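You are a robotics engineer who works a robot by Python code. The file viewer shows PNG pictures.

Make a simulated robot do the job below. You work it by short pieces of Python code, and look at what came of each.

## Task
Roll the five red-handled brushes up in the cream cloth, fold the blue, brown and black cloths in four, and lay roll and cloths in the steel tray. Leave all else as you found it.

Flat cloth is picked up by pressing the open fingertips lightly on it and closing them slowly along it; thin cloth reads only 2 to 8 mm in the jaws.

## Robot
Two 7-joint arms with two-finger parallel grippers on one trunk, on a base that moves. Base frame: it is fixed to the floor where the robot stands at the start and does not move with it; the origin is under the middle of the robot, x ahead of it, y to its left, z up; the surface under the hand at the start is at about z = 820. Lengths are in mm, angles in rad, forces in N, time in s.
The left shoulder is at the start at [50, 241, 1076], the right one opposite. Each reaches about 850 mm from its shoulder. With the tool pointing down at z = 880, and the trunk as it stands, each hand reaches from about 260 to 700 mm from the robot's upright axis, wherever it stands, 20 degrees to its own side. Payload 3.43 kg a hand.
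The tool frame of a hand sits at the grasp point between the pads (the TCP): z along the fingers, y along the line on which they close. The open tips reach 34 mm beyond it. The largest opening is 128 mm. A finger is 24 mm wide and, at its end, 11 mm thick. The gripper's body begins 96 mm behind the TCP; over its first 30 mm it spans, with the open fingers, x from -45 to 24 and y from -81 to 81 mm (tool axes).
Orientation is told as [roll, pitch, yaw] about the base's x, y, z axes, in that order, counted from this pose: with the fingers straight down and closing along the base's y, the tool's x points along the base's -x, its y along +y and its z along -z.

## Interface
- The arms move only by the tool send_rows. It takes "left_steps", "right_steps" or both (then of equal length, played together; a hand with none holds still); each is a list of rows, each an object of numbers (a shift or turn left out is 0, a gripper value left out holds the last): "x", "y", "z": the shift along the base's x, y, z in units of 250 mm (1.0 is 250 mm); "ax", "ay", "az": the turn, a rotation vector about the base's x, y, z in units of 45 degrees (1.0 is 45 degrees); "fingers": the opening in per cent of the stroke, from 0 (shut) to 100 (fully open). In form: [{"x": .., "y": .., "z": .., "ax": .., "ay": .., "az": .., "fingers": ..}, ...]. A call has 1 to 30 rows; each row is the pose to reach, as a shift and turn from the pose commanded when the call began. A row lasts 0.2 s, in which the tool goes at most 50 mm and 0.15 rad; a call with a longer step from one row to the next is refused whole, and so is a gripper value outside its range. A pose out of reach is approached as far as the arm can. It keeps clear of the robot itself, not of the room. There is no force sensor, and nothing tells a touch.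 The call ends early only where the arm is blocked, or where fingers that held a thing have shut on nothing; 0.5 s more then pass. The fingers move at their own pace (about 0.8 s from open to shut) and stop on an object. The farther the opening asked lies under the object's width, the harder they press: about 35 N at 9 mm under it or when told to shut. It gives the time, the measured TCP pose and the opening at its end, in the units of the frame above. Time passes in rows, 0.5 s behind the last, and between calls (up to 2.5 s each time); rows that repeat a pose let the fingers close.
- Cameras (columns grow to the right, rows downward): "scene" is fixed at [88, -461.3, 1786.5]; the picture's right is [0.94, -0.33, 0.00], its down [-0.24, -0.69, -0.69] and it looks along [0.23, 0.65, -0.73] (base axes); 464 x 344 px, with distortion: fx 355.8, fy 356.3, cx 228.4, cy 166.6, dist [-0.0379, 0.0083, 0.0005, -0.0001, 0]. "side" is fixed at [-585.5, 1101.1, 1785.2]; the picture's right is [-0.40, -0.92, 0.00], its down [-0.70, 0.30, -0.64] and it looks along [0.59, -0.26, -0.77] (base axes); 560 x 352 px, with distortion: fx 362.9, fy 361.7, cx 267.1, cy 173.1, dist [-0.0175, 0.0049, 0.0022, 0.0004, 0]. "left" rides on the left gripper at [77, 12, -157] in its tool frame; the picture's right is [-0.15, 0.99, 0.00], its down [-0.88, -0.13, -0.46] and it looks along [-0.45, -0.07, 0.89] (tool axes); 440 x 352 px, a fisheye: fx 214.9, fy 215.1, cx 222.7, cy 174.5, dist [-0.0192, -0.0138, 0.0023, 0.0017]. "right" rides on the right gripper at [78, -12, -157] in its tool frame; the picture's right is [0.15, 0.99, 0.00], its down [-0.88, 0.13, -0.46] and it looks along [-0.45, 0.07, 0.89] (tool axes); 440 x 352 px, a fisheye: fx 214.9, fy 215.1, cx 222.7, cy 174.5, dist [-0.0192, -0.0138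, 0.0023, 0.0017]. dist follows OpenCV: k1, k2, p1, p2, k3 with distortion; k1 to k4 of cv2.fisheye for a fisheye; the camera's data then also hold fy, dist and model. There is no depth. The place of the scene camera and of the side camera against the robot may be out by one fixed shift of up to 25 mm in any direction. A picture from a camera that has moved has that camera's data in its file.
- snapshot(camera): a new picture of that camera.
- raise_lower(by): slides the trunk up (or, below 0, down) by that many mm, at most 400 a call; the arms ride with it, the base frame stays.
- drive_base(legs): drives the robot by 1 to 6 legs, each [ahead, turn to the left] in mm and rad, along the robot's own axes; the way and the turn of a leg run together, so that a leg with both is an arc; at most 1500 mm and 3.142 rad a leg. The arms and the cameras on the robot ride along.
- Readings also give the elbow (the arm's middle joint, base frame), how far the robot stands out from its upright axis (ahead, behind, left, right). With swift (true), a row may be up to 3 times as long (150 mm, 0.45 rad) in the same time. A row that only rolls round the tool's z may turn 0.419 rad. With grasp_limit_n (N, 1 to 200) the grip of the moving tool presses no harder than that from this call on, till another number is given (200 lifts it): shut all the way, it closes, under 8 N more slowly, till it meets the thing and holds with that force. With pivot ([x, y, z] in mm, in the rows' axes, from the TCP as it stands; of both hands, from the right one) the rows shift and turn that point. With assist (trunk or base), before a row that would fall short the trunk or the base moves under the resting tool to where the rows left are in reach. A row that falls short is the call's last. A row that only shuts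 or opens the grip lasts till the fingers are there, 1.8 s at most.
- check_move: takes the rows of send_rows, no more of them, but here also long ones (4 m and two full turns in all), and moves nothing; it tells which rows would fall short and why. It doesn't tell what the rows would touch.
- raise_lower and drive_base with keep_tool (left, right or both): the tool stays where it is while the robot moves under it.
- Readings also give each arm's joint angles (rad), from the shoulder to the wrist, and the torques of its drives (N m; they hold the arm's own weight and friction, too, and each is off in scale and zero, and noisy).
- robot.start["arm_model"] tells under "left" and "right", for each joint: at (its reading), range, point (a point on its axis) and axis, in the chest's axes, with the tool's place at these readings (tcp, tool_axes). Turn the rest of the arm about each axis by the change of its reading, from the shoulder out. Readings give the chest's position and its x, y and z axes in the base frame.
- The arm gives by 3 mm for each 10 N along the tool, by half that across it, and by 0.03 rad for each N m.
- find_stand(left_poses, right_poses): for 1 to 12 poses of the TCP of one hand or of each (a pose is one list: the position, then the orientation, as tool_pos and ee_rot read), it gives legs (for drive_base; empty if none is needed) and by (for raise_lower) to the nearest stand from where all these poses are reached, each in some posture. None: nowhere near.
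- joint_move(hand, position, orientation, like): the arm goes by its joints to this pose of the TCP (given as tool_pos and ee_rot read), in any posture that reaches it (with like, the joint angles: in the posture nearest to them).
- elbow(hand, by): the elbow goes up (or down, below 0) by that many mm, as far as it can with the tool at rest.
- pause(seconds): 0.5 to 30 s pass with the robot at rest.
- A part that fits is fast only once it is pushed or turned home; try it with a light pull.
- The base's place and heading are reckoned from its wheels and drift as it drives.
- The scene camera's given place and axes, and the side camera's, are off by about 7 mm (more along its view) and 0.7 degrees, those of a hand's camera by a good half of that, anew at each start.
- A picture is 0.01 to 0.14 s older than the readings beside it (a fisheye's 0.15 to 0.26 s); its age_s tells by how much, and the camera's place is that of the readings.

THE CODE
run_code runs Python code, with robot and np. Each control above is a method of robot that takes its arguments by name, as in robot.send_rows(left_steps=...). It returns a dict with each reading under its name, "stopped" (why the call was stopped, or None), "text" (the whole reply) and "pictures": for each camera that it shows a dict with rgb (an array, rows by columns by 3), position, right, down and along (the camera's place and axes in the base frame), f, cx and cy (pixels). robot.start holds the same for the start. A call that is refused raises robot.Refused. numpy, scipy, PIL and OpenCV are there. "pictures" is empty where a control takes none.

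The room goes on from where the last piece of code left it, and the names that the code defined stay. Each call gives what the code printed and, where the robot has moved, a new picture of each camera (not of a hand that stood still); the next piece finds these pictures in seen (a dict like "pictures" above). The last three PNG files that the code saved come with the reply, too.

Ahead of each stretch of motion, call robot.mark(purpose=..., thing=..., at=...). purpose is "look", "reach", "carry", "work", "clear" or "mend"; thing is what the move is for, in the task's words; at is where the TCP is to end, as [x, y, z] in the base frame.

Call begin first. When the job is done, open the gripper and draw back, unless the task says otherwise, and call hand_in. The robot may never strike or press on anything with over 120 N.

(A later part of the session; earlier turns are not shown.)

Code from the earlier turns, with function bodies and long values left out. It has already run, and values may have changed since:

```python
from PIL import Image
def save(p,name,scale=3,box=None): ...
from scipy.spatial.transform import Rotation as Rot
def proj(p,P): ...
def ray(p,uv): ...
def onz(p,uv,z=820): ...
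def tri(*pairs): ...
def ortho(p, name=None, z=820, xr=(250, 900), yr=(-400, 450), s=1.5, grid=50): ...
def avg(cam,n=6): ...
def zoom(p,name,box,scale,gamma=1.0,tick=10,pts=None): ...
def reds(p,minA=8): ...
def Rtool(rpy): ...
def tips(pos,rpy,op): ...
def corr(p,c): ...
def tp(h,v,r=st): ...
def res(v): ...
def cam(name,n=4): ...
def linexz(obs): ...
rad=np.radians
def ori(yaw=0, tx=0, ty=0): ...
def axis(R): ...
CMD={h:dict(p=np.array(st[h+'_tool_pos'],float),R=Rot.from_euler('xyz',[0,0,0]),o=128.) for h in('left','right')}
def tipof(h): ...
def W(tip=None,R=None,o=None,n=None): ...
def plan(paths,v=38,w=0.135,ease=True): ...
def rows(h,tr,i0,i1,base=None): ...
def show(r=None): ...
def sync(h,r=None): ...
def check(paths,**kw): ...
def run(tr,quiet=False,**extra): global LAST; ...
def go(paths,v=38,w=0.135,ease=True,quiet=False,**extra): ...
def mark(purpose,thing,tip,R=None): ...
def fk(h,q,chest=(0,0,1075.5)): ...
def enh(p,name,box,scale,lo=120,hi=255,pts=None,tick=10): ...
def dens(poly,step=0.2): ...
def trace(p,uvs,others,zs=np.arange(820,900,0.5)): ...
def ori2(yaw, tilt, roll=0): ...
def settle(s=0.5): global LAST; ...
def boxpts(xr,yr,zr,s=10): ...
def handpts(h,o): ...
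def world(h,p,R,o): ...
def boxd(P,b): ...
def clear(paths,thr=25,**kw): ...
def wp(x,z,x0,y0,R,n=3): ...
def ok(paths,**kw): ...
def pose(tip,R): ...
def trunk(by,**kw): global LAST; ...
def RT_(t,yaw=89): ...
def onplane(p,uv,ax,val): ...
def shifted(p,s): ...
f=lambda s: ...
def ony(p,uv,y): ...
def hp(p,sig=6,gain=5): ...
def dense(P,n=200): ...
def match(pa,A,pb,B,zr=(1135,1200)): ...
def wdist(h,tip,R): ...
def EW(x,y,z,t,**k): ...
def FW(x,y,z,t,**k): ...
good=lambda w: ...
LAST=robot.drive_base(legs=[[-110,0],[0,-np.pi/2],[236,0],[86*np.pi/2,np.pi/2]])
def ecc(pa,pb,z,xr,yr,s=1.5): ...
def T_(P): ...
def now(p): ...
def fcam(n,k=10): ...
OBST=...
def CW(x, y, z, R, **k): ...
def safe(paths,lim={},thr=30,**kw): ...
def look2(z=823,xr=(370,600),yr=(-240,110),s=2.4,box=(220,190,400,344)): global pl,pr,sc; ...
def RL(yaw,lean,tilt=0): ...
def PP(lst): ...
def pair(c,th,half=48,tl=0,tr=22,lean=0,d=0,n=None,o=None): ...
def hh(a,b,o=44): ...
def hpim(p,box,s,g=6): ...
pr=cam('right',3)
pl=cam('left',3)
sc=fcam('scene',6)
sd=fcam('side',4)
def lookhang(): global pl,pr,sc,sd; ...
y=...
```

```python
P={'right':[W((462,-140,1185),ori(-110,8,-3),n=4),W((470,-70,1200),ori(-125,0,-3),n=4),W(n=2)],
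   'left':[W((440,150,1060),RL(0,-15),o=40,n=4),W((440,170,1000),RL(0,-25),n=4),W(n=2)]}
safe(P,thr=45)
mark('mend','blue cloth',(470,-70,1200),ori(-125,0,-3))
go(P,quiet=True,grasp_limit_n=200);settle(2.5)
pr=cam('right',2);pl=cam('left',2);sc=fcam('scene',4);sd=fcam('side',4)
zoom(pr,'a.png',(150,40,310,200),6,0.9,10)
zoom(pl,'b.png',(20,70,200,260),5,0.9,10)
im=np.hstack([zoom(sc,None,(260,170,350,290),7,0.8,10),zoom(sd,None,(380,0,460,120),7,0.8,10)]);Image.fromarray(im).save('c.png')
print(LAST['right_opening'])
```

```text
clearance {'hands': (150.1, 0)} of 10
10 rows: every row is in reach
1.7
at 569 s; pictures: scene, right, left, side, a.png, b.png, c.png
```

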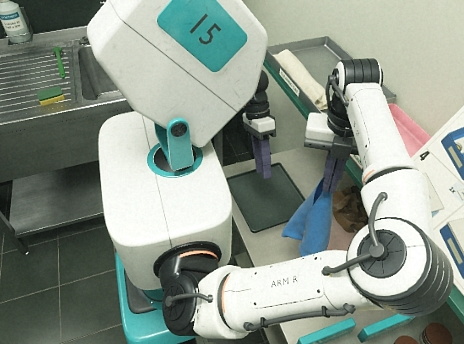

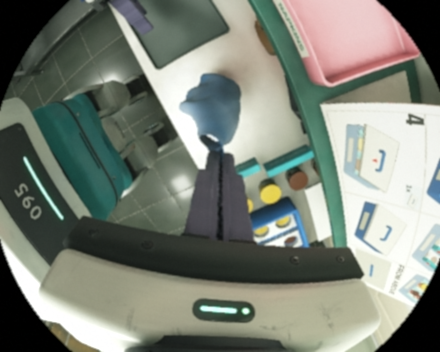

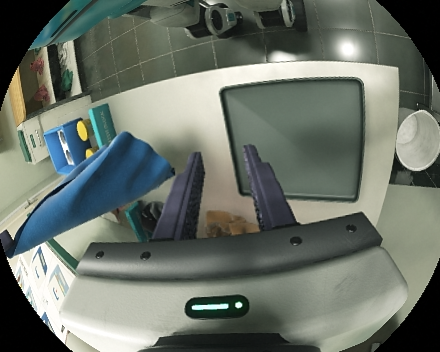

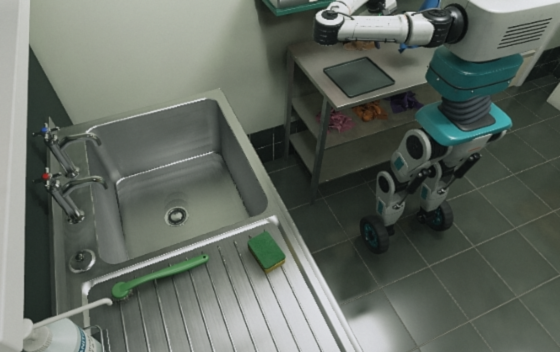

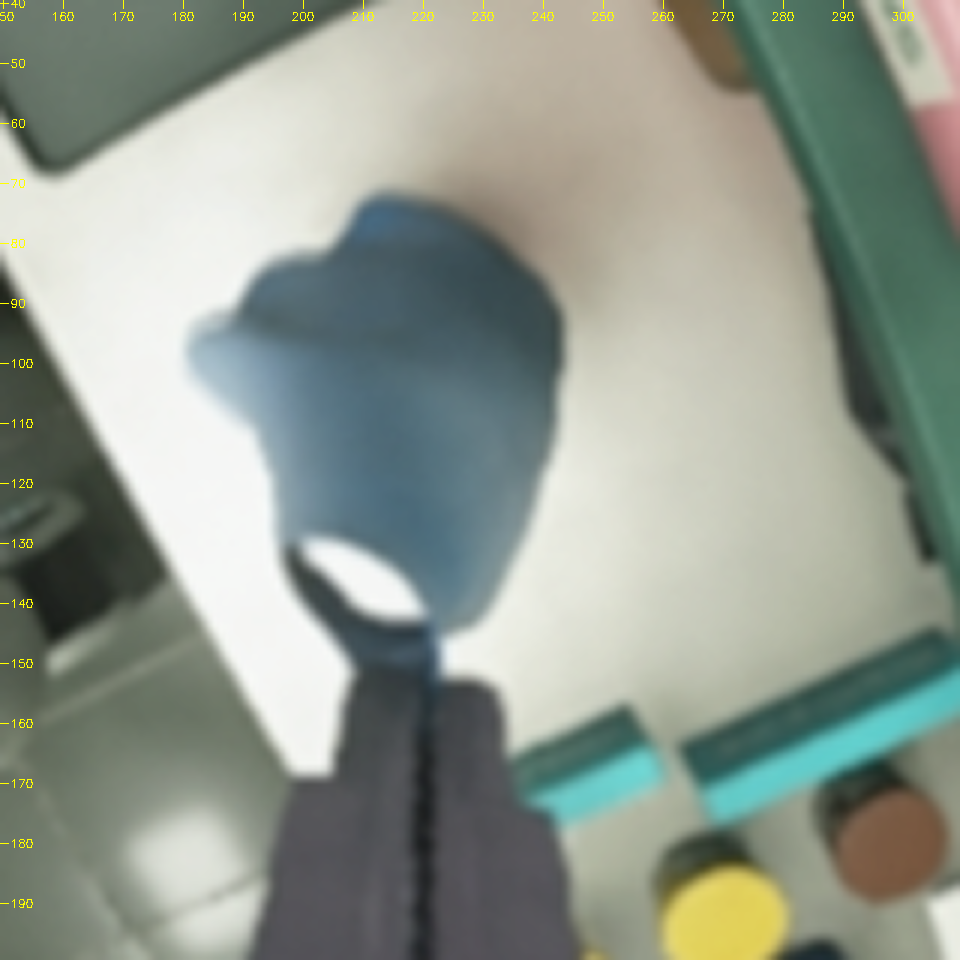

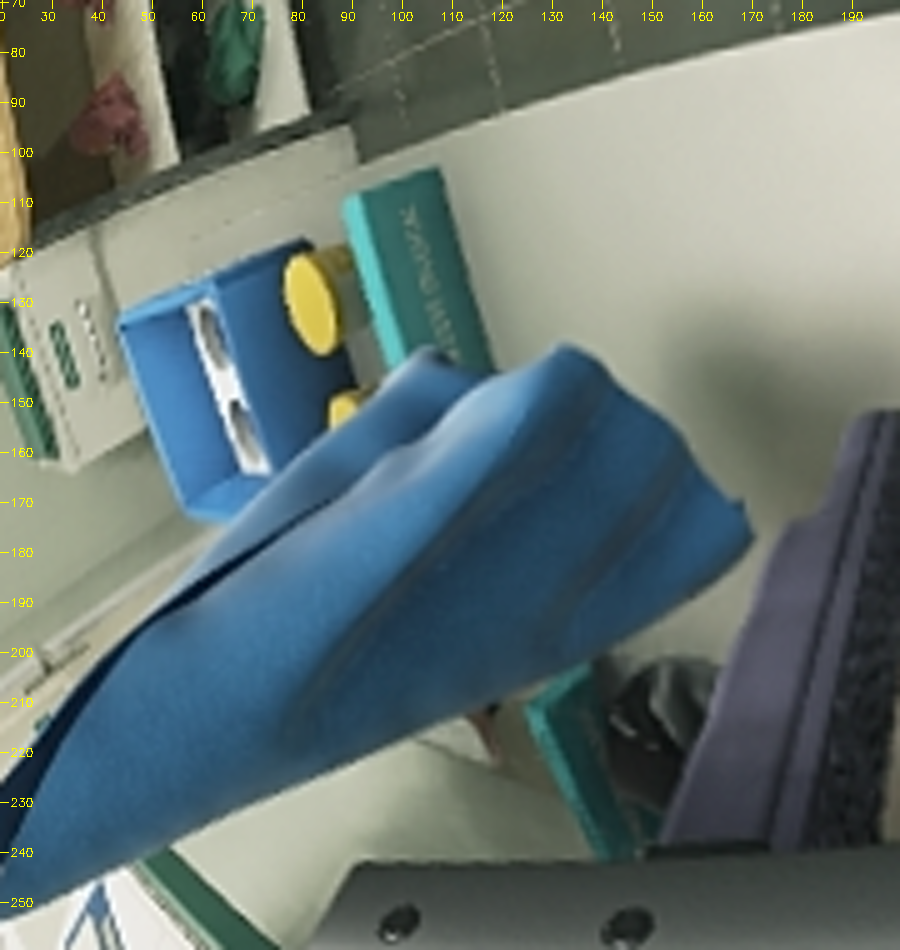

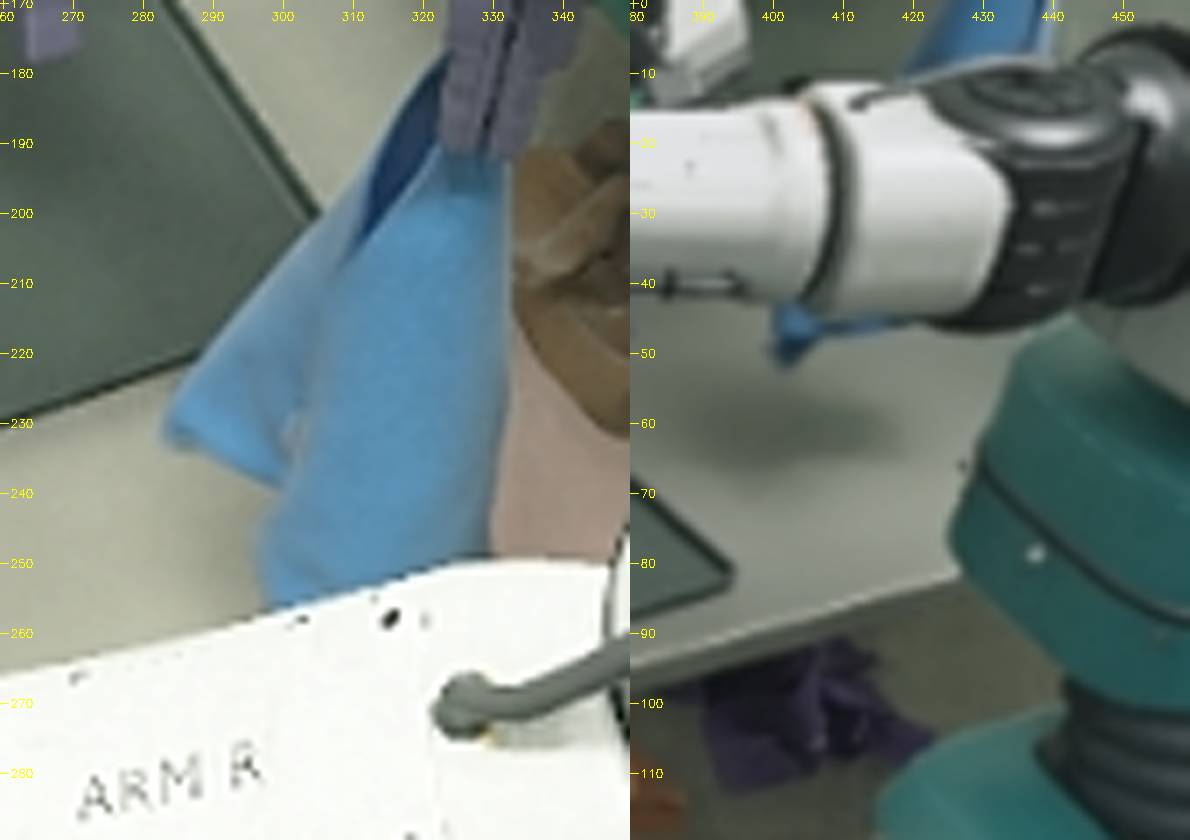

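```python
pr=cam('right',2);pl=cam('left',2);sc=fcam('scene',6)
Image.fromarray(hpim(pl,(70,125,180,215),7)).save('a.png')
Image.fromarray(hpim(pr,(170,65,240,150),10)).save('b.png')
Image.fromarray(hpim(sc,(275,195,325,260),12)).save('c.png')
print(tri((pr,(181,98)),(sc,(283,232))),tri((pr,(181,98)),(pl,(132,139))),tri((sc,(283,232)),(pl,(132,139))))
```

```text
(array([428.8,  -3.6, 955.2]), [1.5, 1.5]) (array([429.5,  -2.2, 961.3]), [0.9, 0.9]) (array([430.2,  -5.9, 957.6]), [1.2, 1.2])
at 571 s; pictures: a.png, b.png, c.png
```

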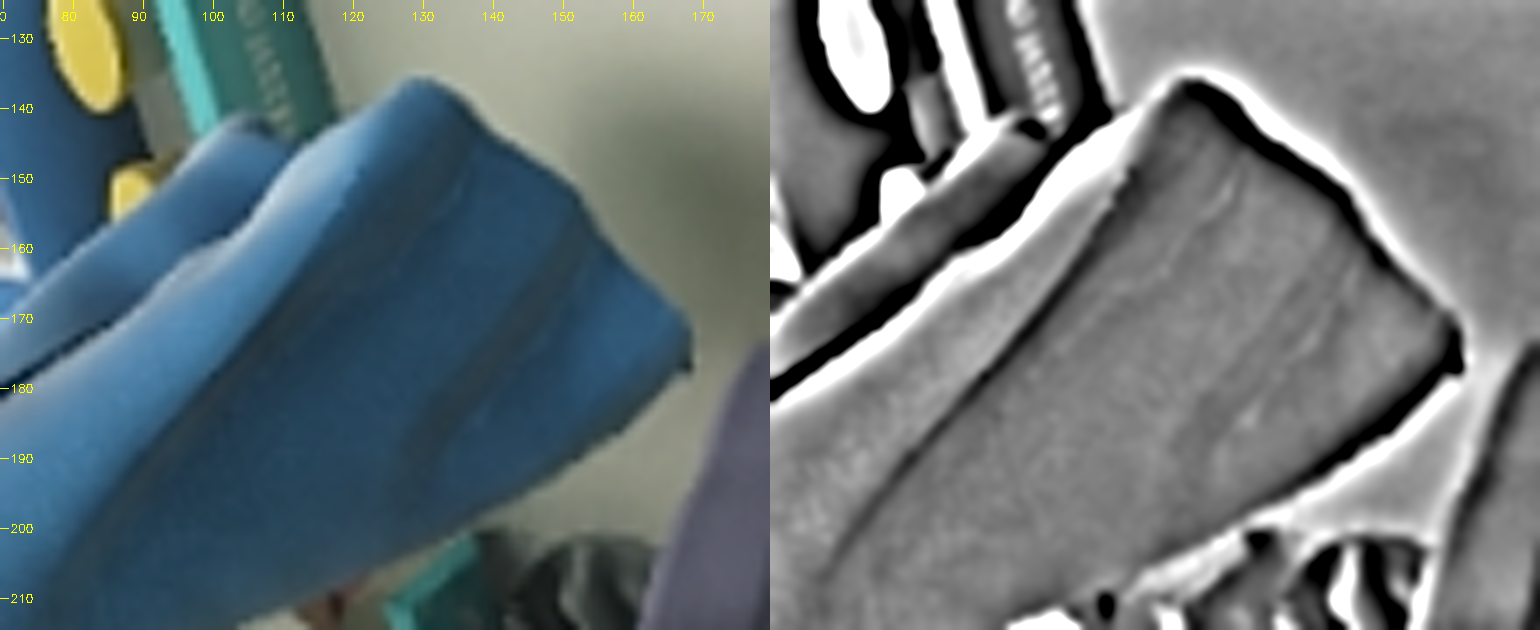

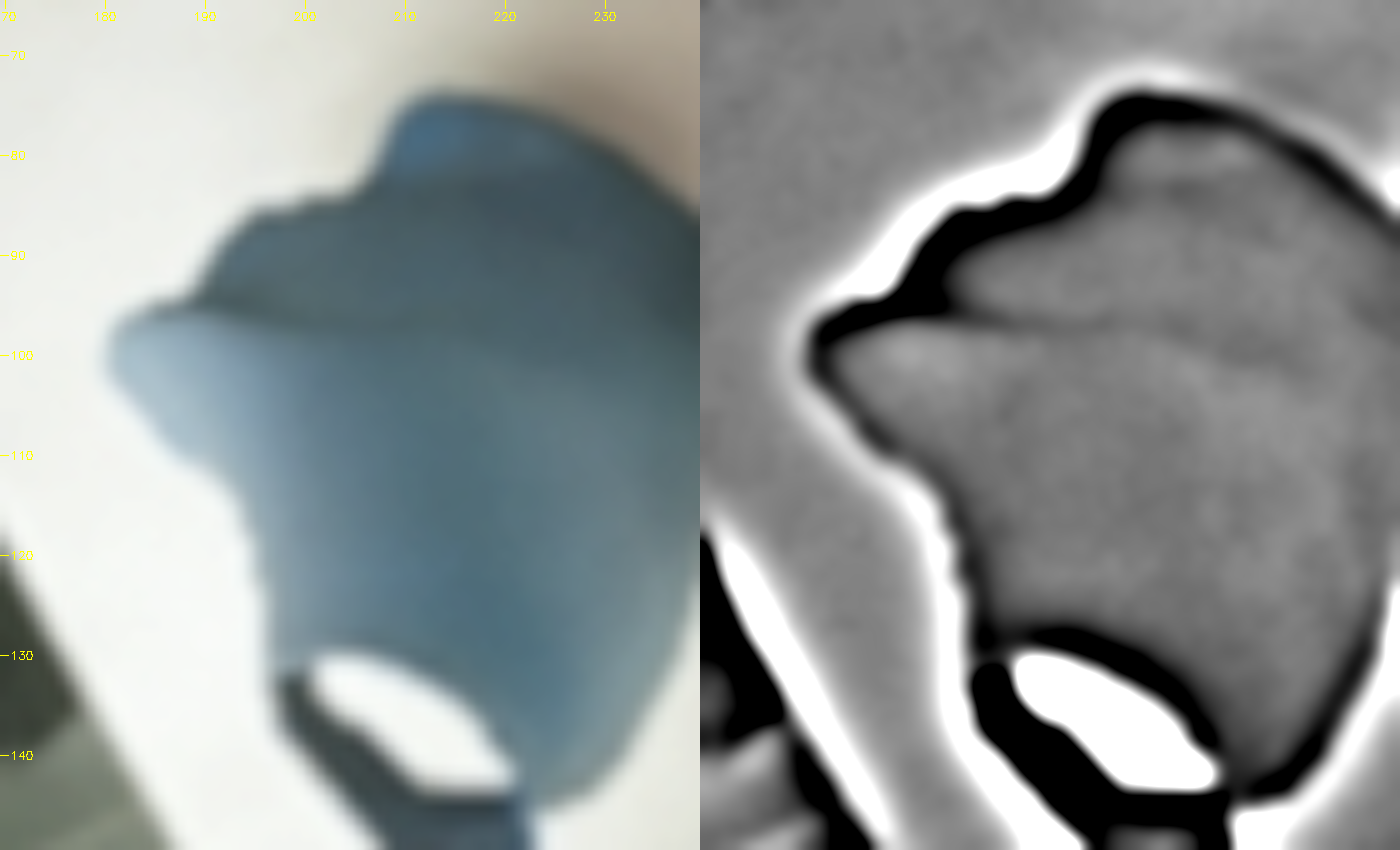

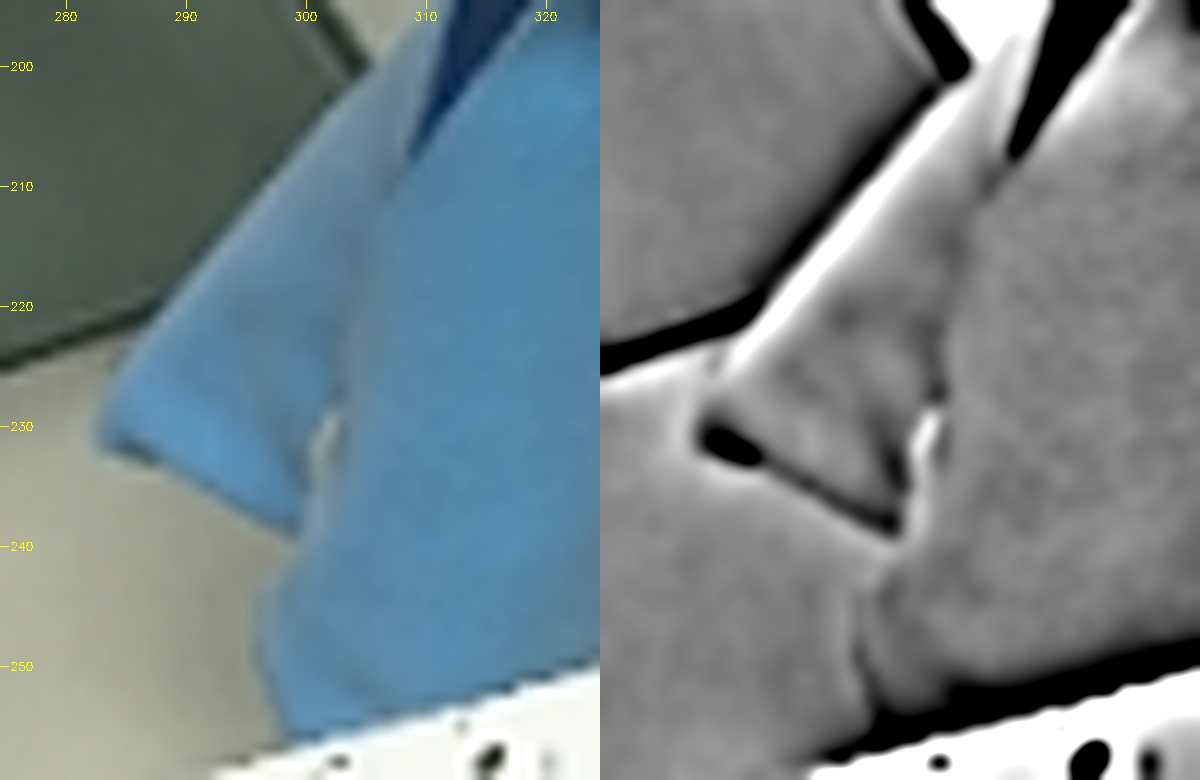

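```python
Rl=ori2(97,52)
P={'right':[W((480,-70,1205),ori(-148,0,-3),n=12),W(n=2)],
   'left':[W((462,62,1012),Rl,o=56,n=12),W(n=2)]}
safe(P,thr=45)
mark('mend','blue cloth',(462,62,1012),Rl)
go(P,quiet=True);settle(2.0)
pr=cam('right',2);pl=cam('left',2);sc=fcam('scene',4)
zoom(pr,'a.png',(120,50,260,170),7,0.9,10)
zoom(pl,'b.png',(130,20,320,220),5,0.9,10)
zoom(sc,'c.png',(270,180,340,270),9,0.8,10)
```

```text
clearance {'hands': (185.7, 10), 'left-shelf': (27.5, 7), 'left-tray': (40.5, 7)} of 15
15 rows: every row is in reach
at 576 s; pictures: scene, right, left, side, a.png, b.png, c.png
```

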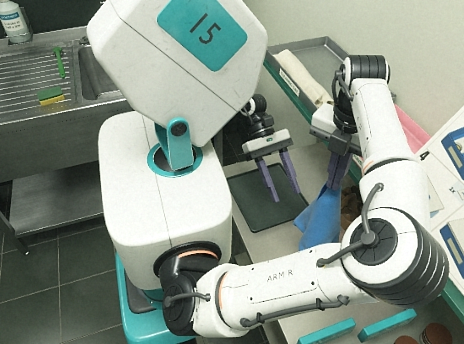

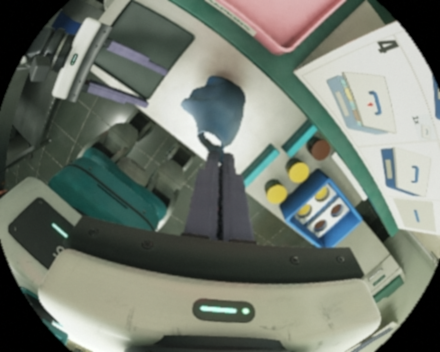

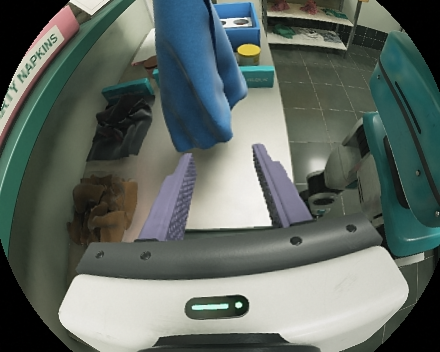

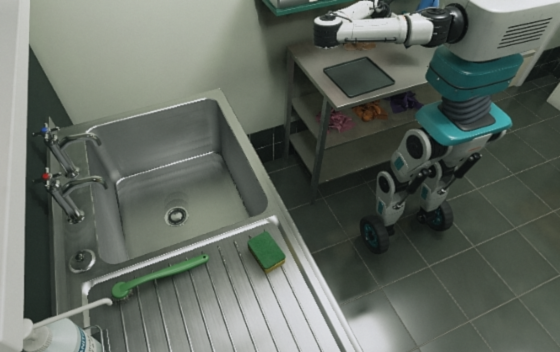

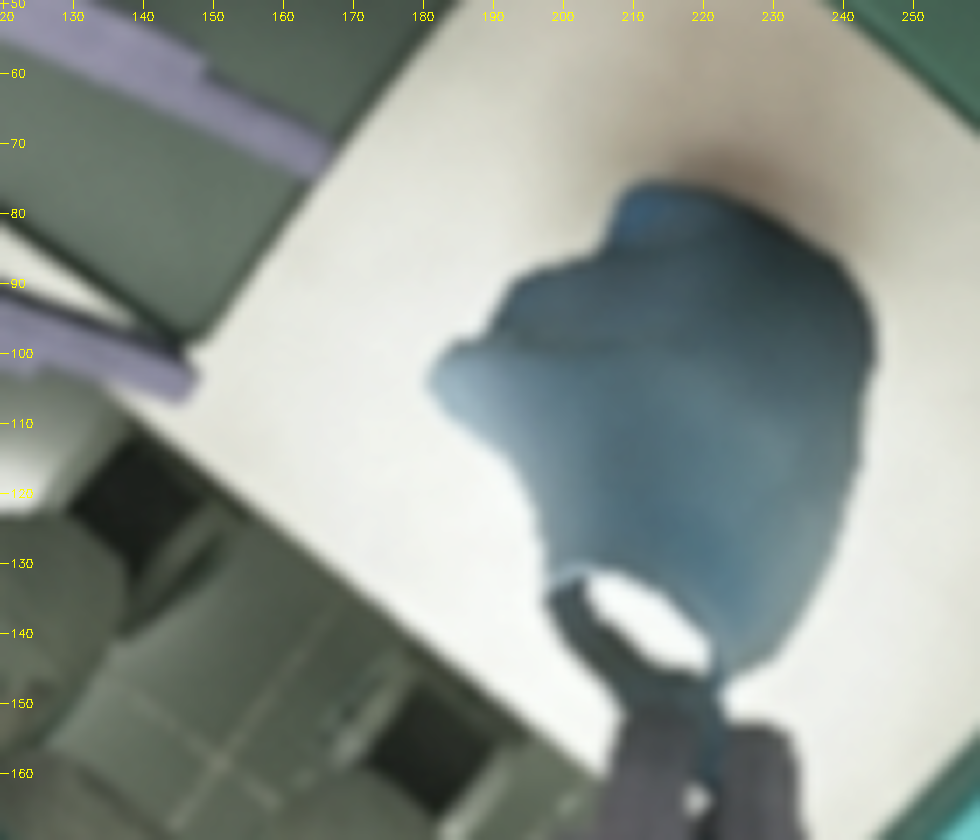

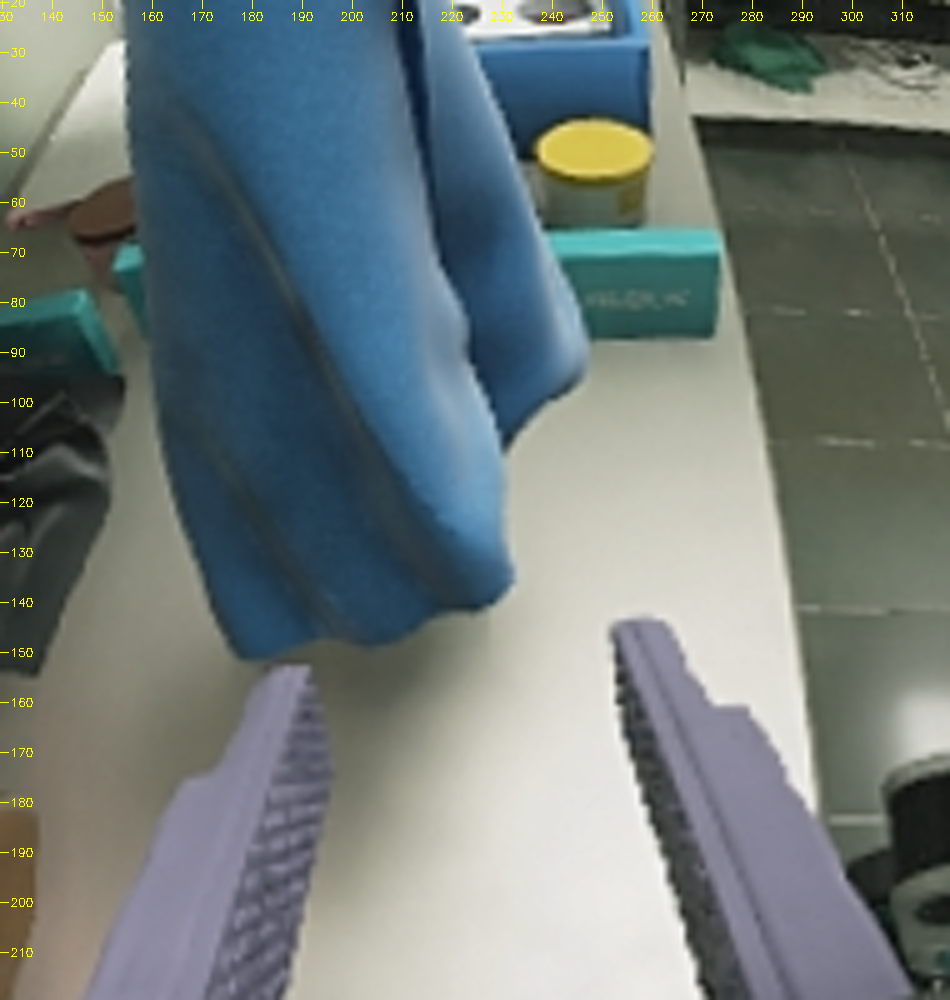

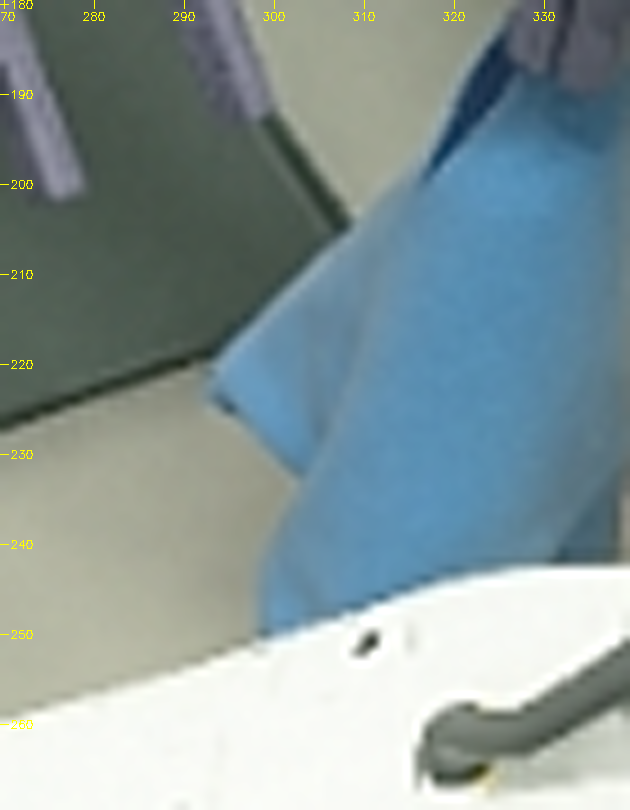

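```python
print(tri((pr,(181,103)),(sc,(292.5,222)),(pl,(227,138))))
print([onz(pr,u,965).round() for u in [(181,103),(184,98.5),(189,98),(192,91),(186,110),(193,116),(197,128)]])
print(tri((sc,(303,232)),(pl,(226,105))))
```

```text
(array([462. ,   7.5, 969.6]), [0.8, 0.4, 0.5])
[array([461.,   7., 965.]), array([472.,   8., 965.]), array([479.,   1., 965.]), array([494.,   5., 965.]), array([456., -10., 965.]), array([455., -29., 965.]), array([441., -51., 965.])]
(array([465.5, -37.3, 983.8]), [2.6, 2.6])
at 576 s; pictures: none, as the robot has not moved
```

```python
Rl=ori2(113,52)
P={'left':[W((456,20,995),Rl,o=46,n=3),W((473,-22,974),o=44,n=5),W(o=0,n=1),W(n=4)]}
safe(P,thr=45)
mark('mend','blue cloth',(473,-22,974),Rl)
go(P)
pr=cam('right',2);pl=cam('left',2);sc=fcam('scene',4)
zoom(pr,'a.png',(120,50,260,170),7,0.9,10)
zoom(pl,'b.png',(130,20,320,220),5,0.9,10)
zoom(sc,'c.png',(270,180,340,270),9,0.8,10)
```

```text
clearance {'hands': (125.0, 7)} of 13
13 rows: every row is in reach
left tip [473.3 -21.8 974.2] err [0.4 0.1 0.3] [ 0.2 -0.  -0.2] open 2.5 elb [368.0, 473.0, 1158.0] q [ 1.25  0.88 -1.6   2.4  -2.37  0.73  0.6 ] tau [10.5  0.8  5.5  1.7 -0.3 -0.7  0.1]
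right tip [ 480.2  -70.  1204.5] err [ 0.2  0.1 -0.5] [-0.1 -0.1  0.1] open 1.7 elb [331.0, -337.0, 1445.0] q [ 2.44  0.4  -1.83  1.67 -0.83  1.6   0.59] tau [11.2  0.8  4.8 -4.3  0.  -0.   0. ]
t 580.2 chest [99.6, 15.0, 1225.4] stopped None
at 581 s; pictures: scene, left, side, a.png, b.png, c.png
```

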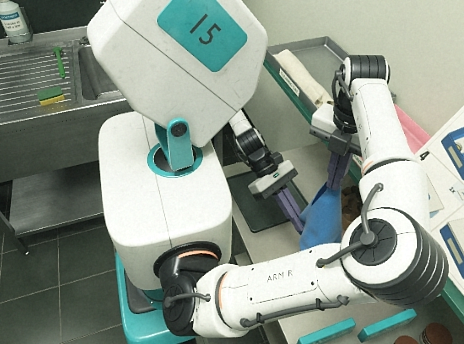

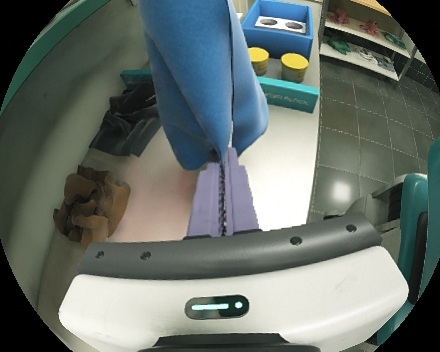

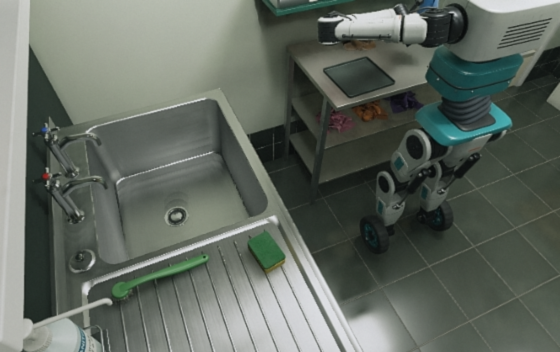

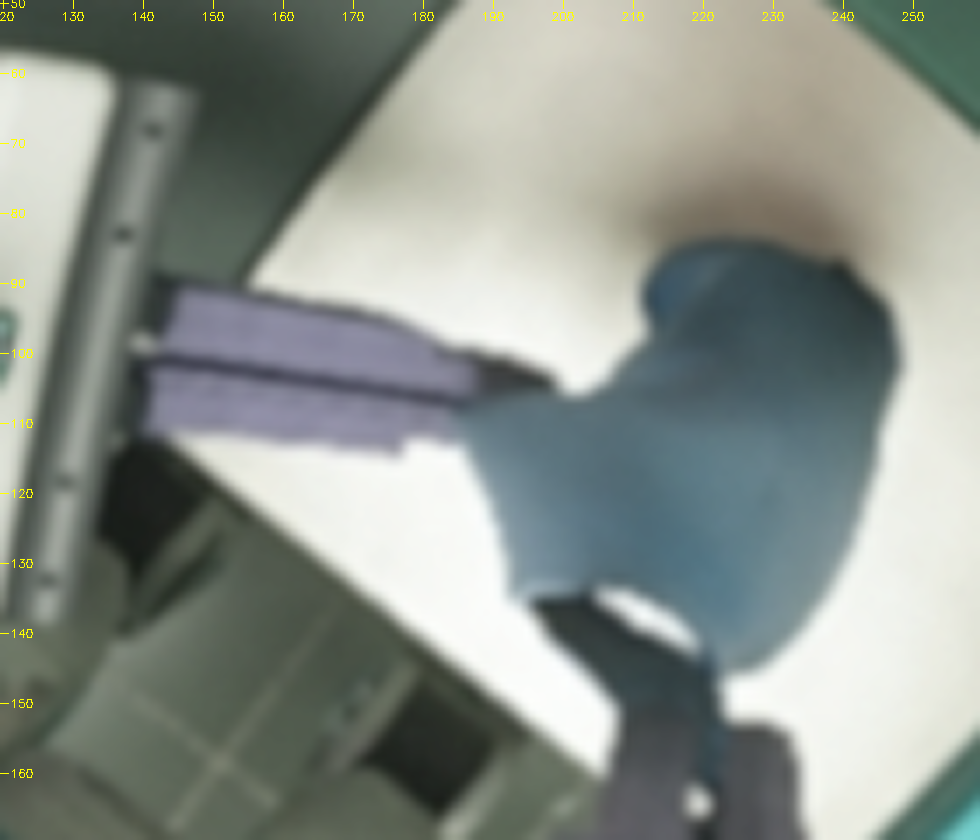

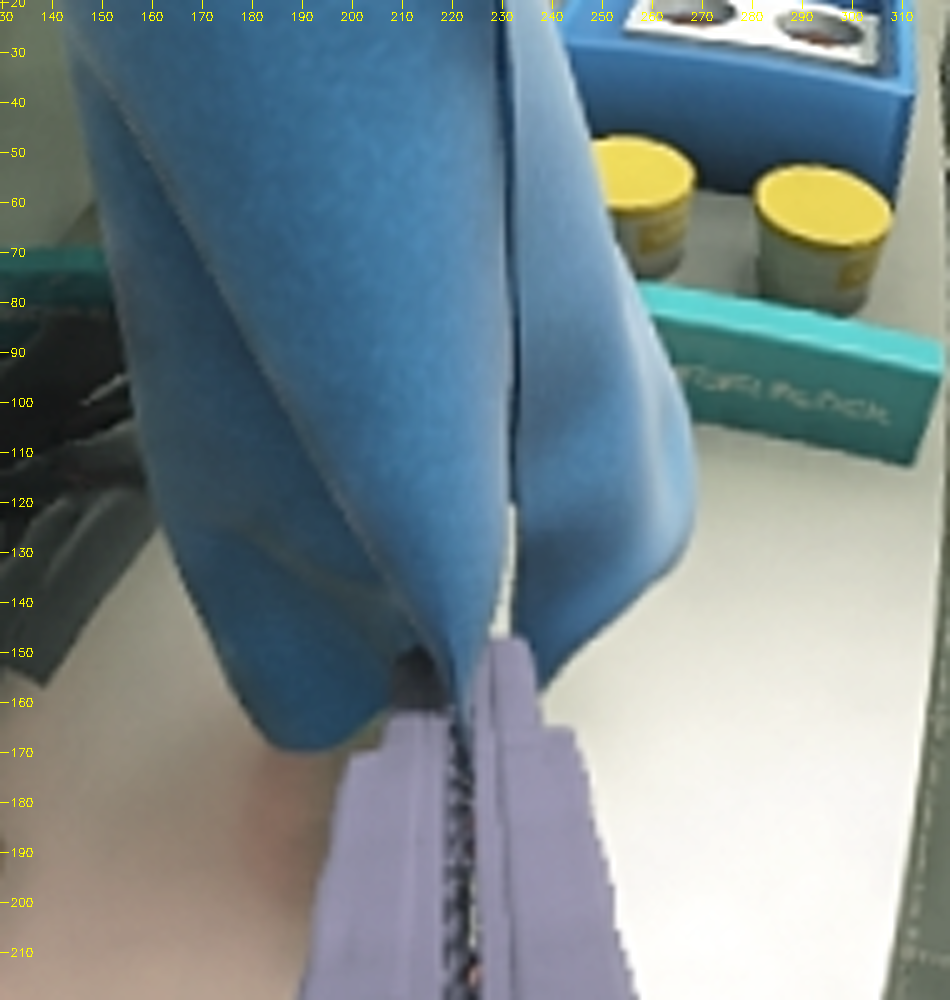

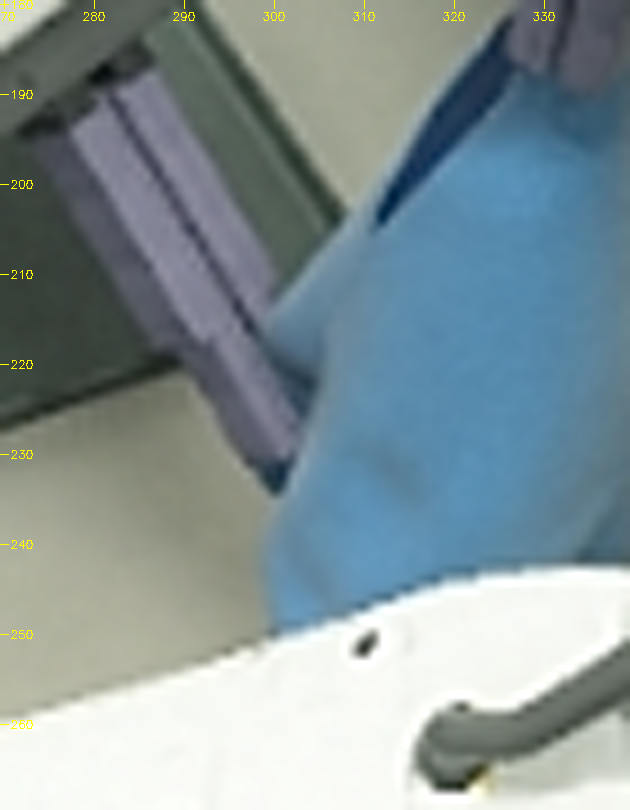

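```python
P={'left':[W((478,20,1020),ori2(102,32),n=4),W((485,28,1090),ori2(90,10),n=5),W(n=2)],
   'right':[W((483,-130,1180),ori2(-125,5),n=4),W((485,-195,1130),ori2(-98,10),n=5),W(n=2)]}
safe(P,thr=45)
mark('mend','blue cloth',(485,28,1090),ori2(90,10))
go(P,quiet=True);settle(1.0)
pr=cam('right',2);pl=cam('left',2);sc=fcam('scene',4);sd=fcam('side',4)
im=np.hstack([zoom(pl,None,(140,0,300,200),4.5,0.9,10),zoom(pr,None,(140,0,300,200),4.5,0.9,10)]);Image.fromarray(im).save('a.png')
im=np.hstack([zoom(sc,None,(260,160,370,330),5,0.8,10),zoom(sd,None,(370,0,450,85),10,0.8,10)]);Image.fromarray(im).save('c.png')
print(LAST['left_opening'],LAST['right_opening'])
```

```text
clearance {'hands': (101.3, 8), 'left-shelf': (33.7, 4), 'left-pink': (37.8, 7), 'right-card': (34.7, 10)} of 11
11 rows: every row is in reach
2.5 1.7
at 585 s; pictures: scene, right, left, side, a.png, c.png
```

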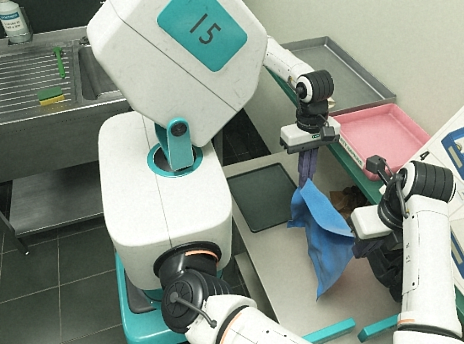

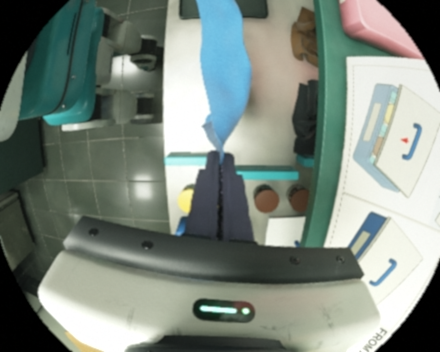

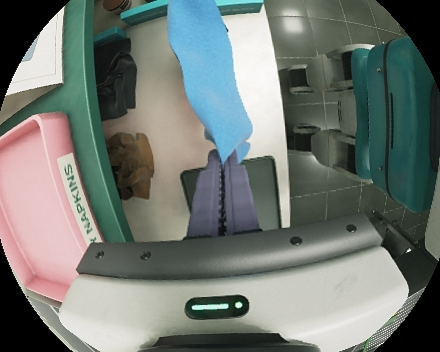

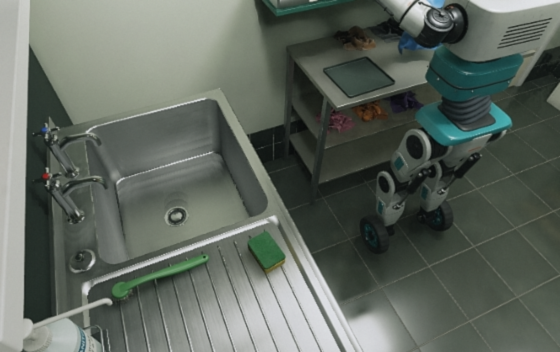

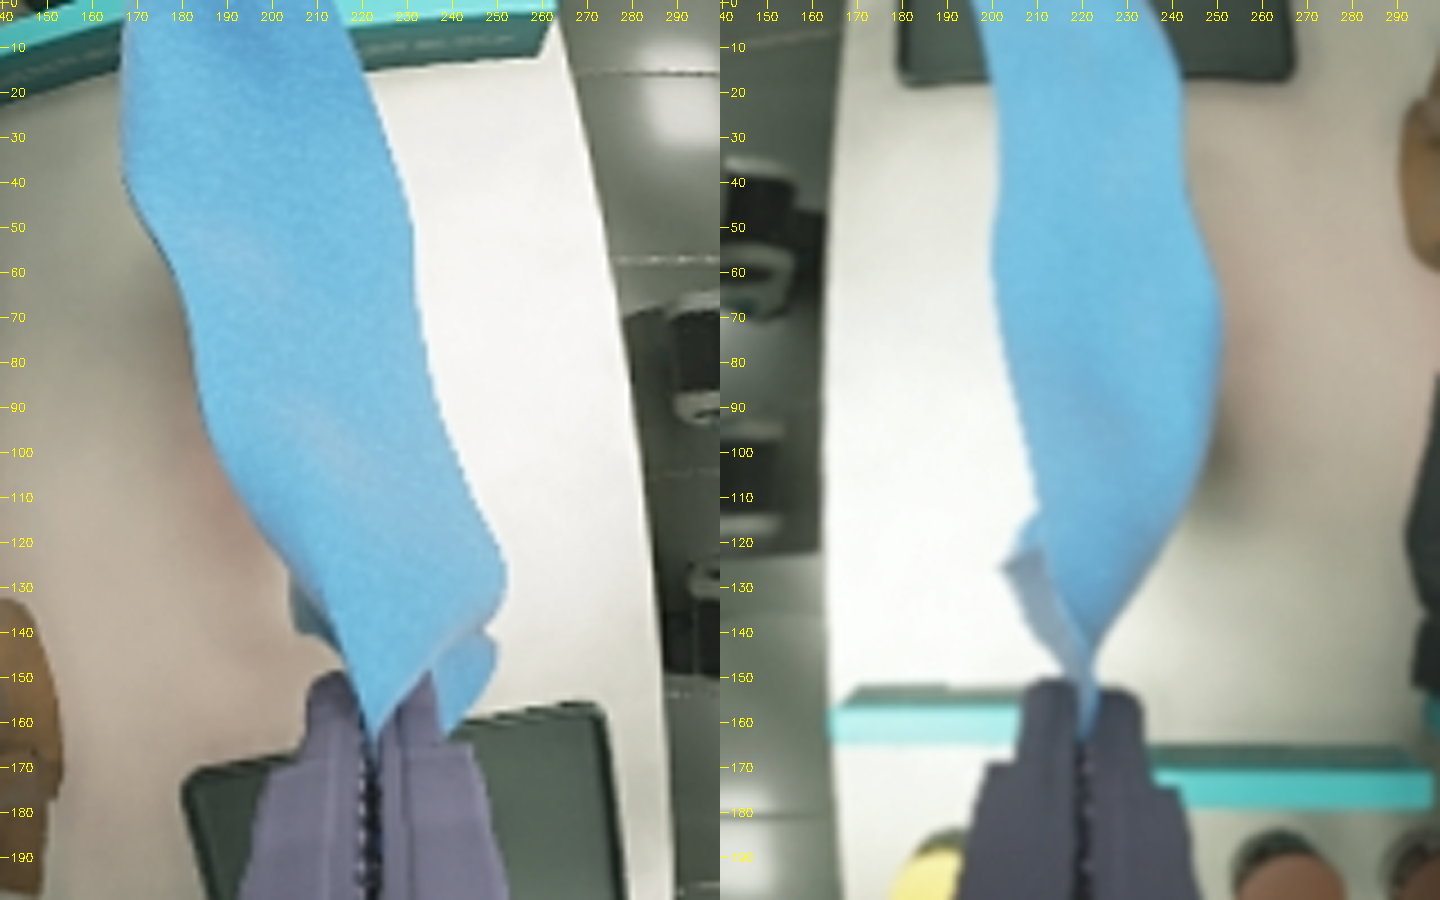

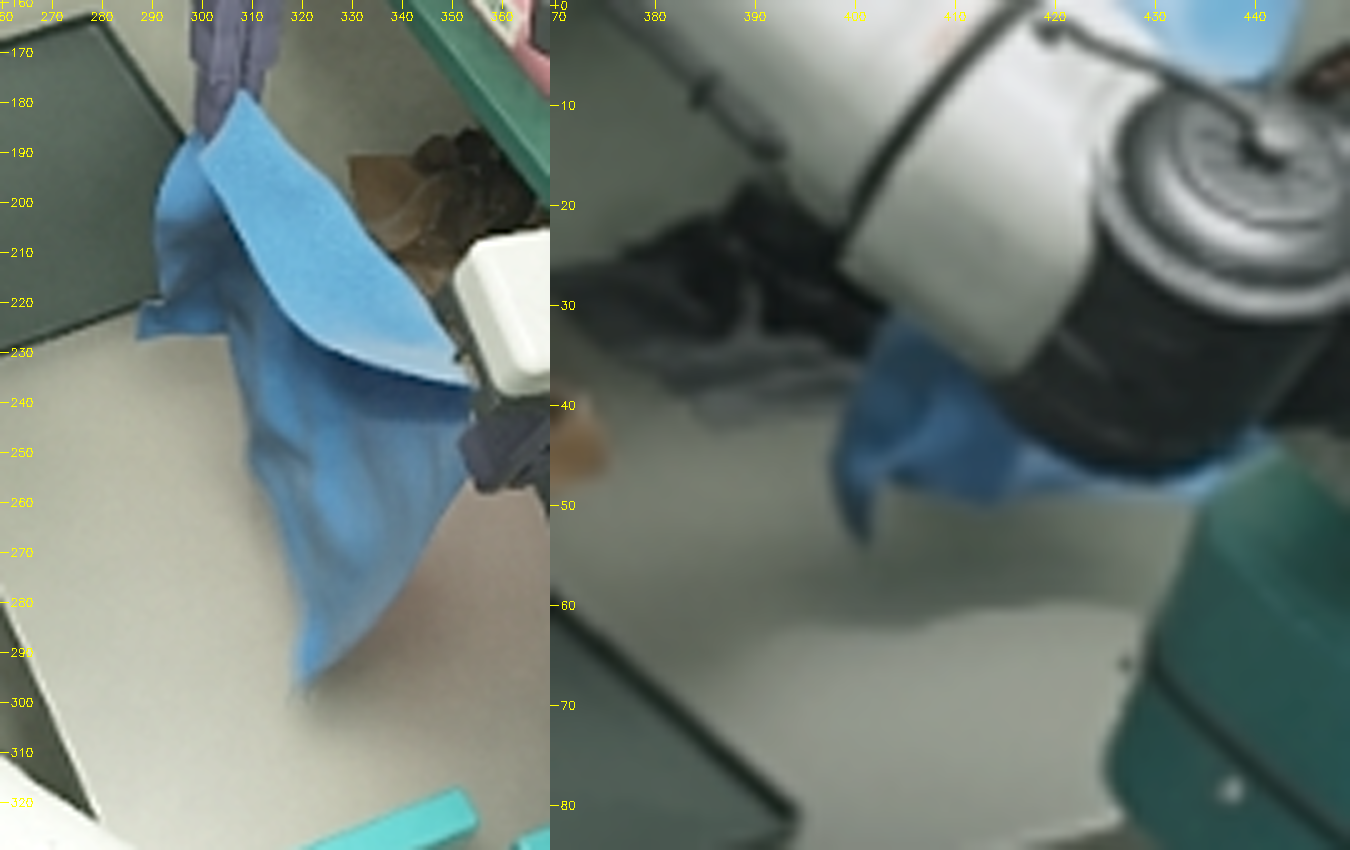

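```python
print('BL',tri((sc,(287,227)),(sd,(401,54))))
print('BR',tri((sc,(319,298.5)),(pr,(202,125))))
print('TL?',tri((sc,(299,191)),(pl,(252,130))))
pts=[((548,-197,1108),(548,30,1070),-38,4),((592,-197,1088),(592,30,1052),-52,3),((560,-197,1052),(560,30,1016),-46,2),((480,-197,975),(480,30,938),-28,3),((400,-197,897),(402,30,860),-8,3),((338,-197,834),(356,30,829),10,4)]
P={'right':[W(a,ori(-95,0,0) if False else Rot.from_euler('y',rad(l))*ori2(-95,10),n=n) for a,b,l,n in pts]+[W(n=2)],
   'left':[W(b,Rot.from_euler('y',rad(l))*ori2(90,10),n=n) for a,b,l,n in pts]+[W(n=2)]}
clear(P,thr=45);check(P)
```

```text
BL (array([468.4,  36. , 903.2]), [0.4, 0.4])
BR (array([ 454.7, -177.7,  893.5]), [3.5, 3.5])
TL? (array([ 454.6,    1.4, 1111.9]), [0.0, 0.0])
clearance {'hands': (101.6, 0), 'right-shelf': (10.5, 6), 'right-card': (35.8, 6), 'right-blk1': (21.3, 21), 'right-chest': (43.9, 20), 'right-table': (10.2, 21), 'left-shelf': (30.2, 6), 'left-table': (5.0, 21)} of 24
24 rows: right hand would fall short: row 11, 12, 13, 14, 15, 16, 17 (row 11: joint 4 at its end (1 is at the shoulder); short by 25.0 mm and 0.07 rad; another posture of the arm reaches the last pose; with assist the robot looks for a place from which the rows are in reach)
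at 585 s; pictures: scene, side
```

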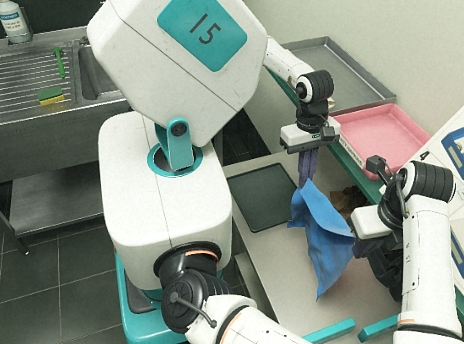

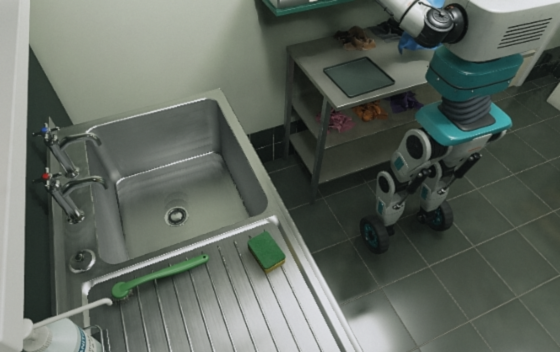

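```python
Ua=cam('left',3);Ub=cam('right',3)
def drive(legs,**kw):
    global LAST
    LAST=robot.drive_base(legs=legs,**kw)
    for h in CMD: sync(h)
    print(LAST['stopped'],LAST['robot x, y, heading'],LAST['chest position'])
    c=LAST['chest position'];OBST['chest']=((-50,c[0]+137),(c[1]-187,c[1]+187),(1000,1350))
mark('carry','blue cloth',(440,30,1090),CMD['left']['R'])
drive([[-45,0]])
show()
pl=cam('left',3);pr=cam('right',3)
A=ortho(Ua,None,821,(340,860),(-20,420),1.5,50);B=ortho(pl,None,821,(340,860),(-20,420),1.5,50)
Image.fromarray(np.hstack([A,B])).save('a.png')
A=ortho(Ub,None,821,(340,860),(-420,100),1.5,50);B=ortho(pr,None,821,(340,860),(-420,100),1.5,50)
Image.fromarray(np.hstack([A,B])).save('b.png')
```

```text
None [52.1, 21.3, -0.037] [54.8, 16.6, 1225.9]
left tip [ 439.7   30.2 1089.9] err [0. 0. 0.] [0. 0. 0.] open 2.5 elb [386.0, 371.0, 1320.0] q [ 1.91  0.48 -1.52  1.87 -1.21  1.5  -0.11] tau [14.3 -0.3  6.5 -2.3  0.2 -0.1 -0. ]
right tip [ 440.  -192.8 1129.7] err [0. 0. 0.] [0. 0. 0.] open 1.7 elb [251.0, -470.0, 1339.0] q [ 2.2   0.94 -1.77  1.94 -1.04  1.58 -0.46] tau [10.6 -2.7  6.  -2.9  0.3 -0.  -0.1]
t 586.5 chest [54.8, 16.6, 1225.9] stopped None
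at 587 s; pictures: scene, right, left, side, a.png, b.png
```

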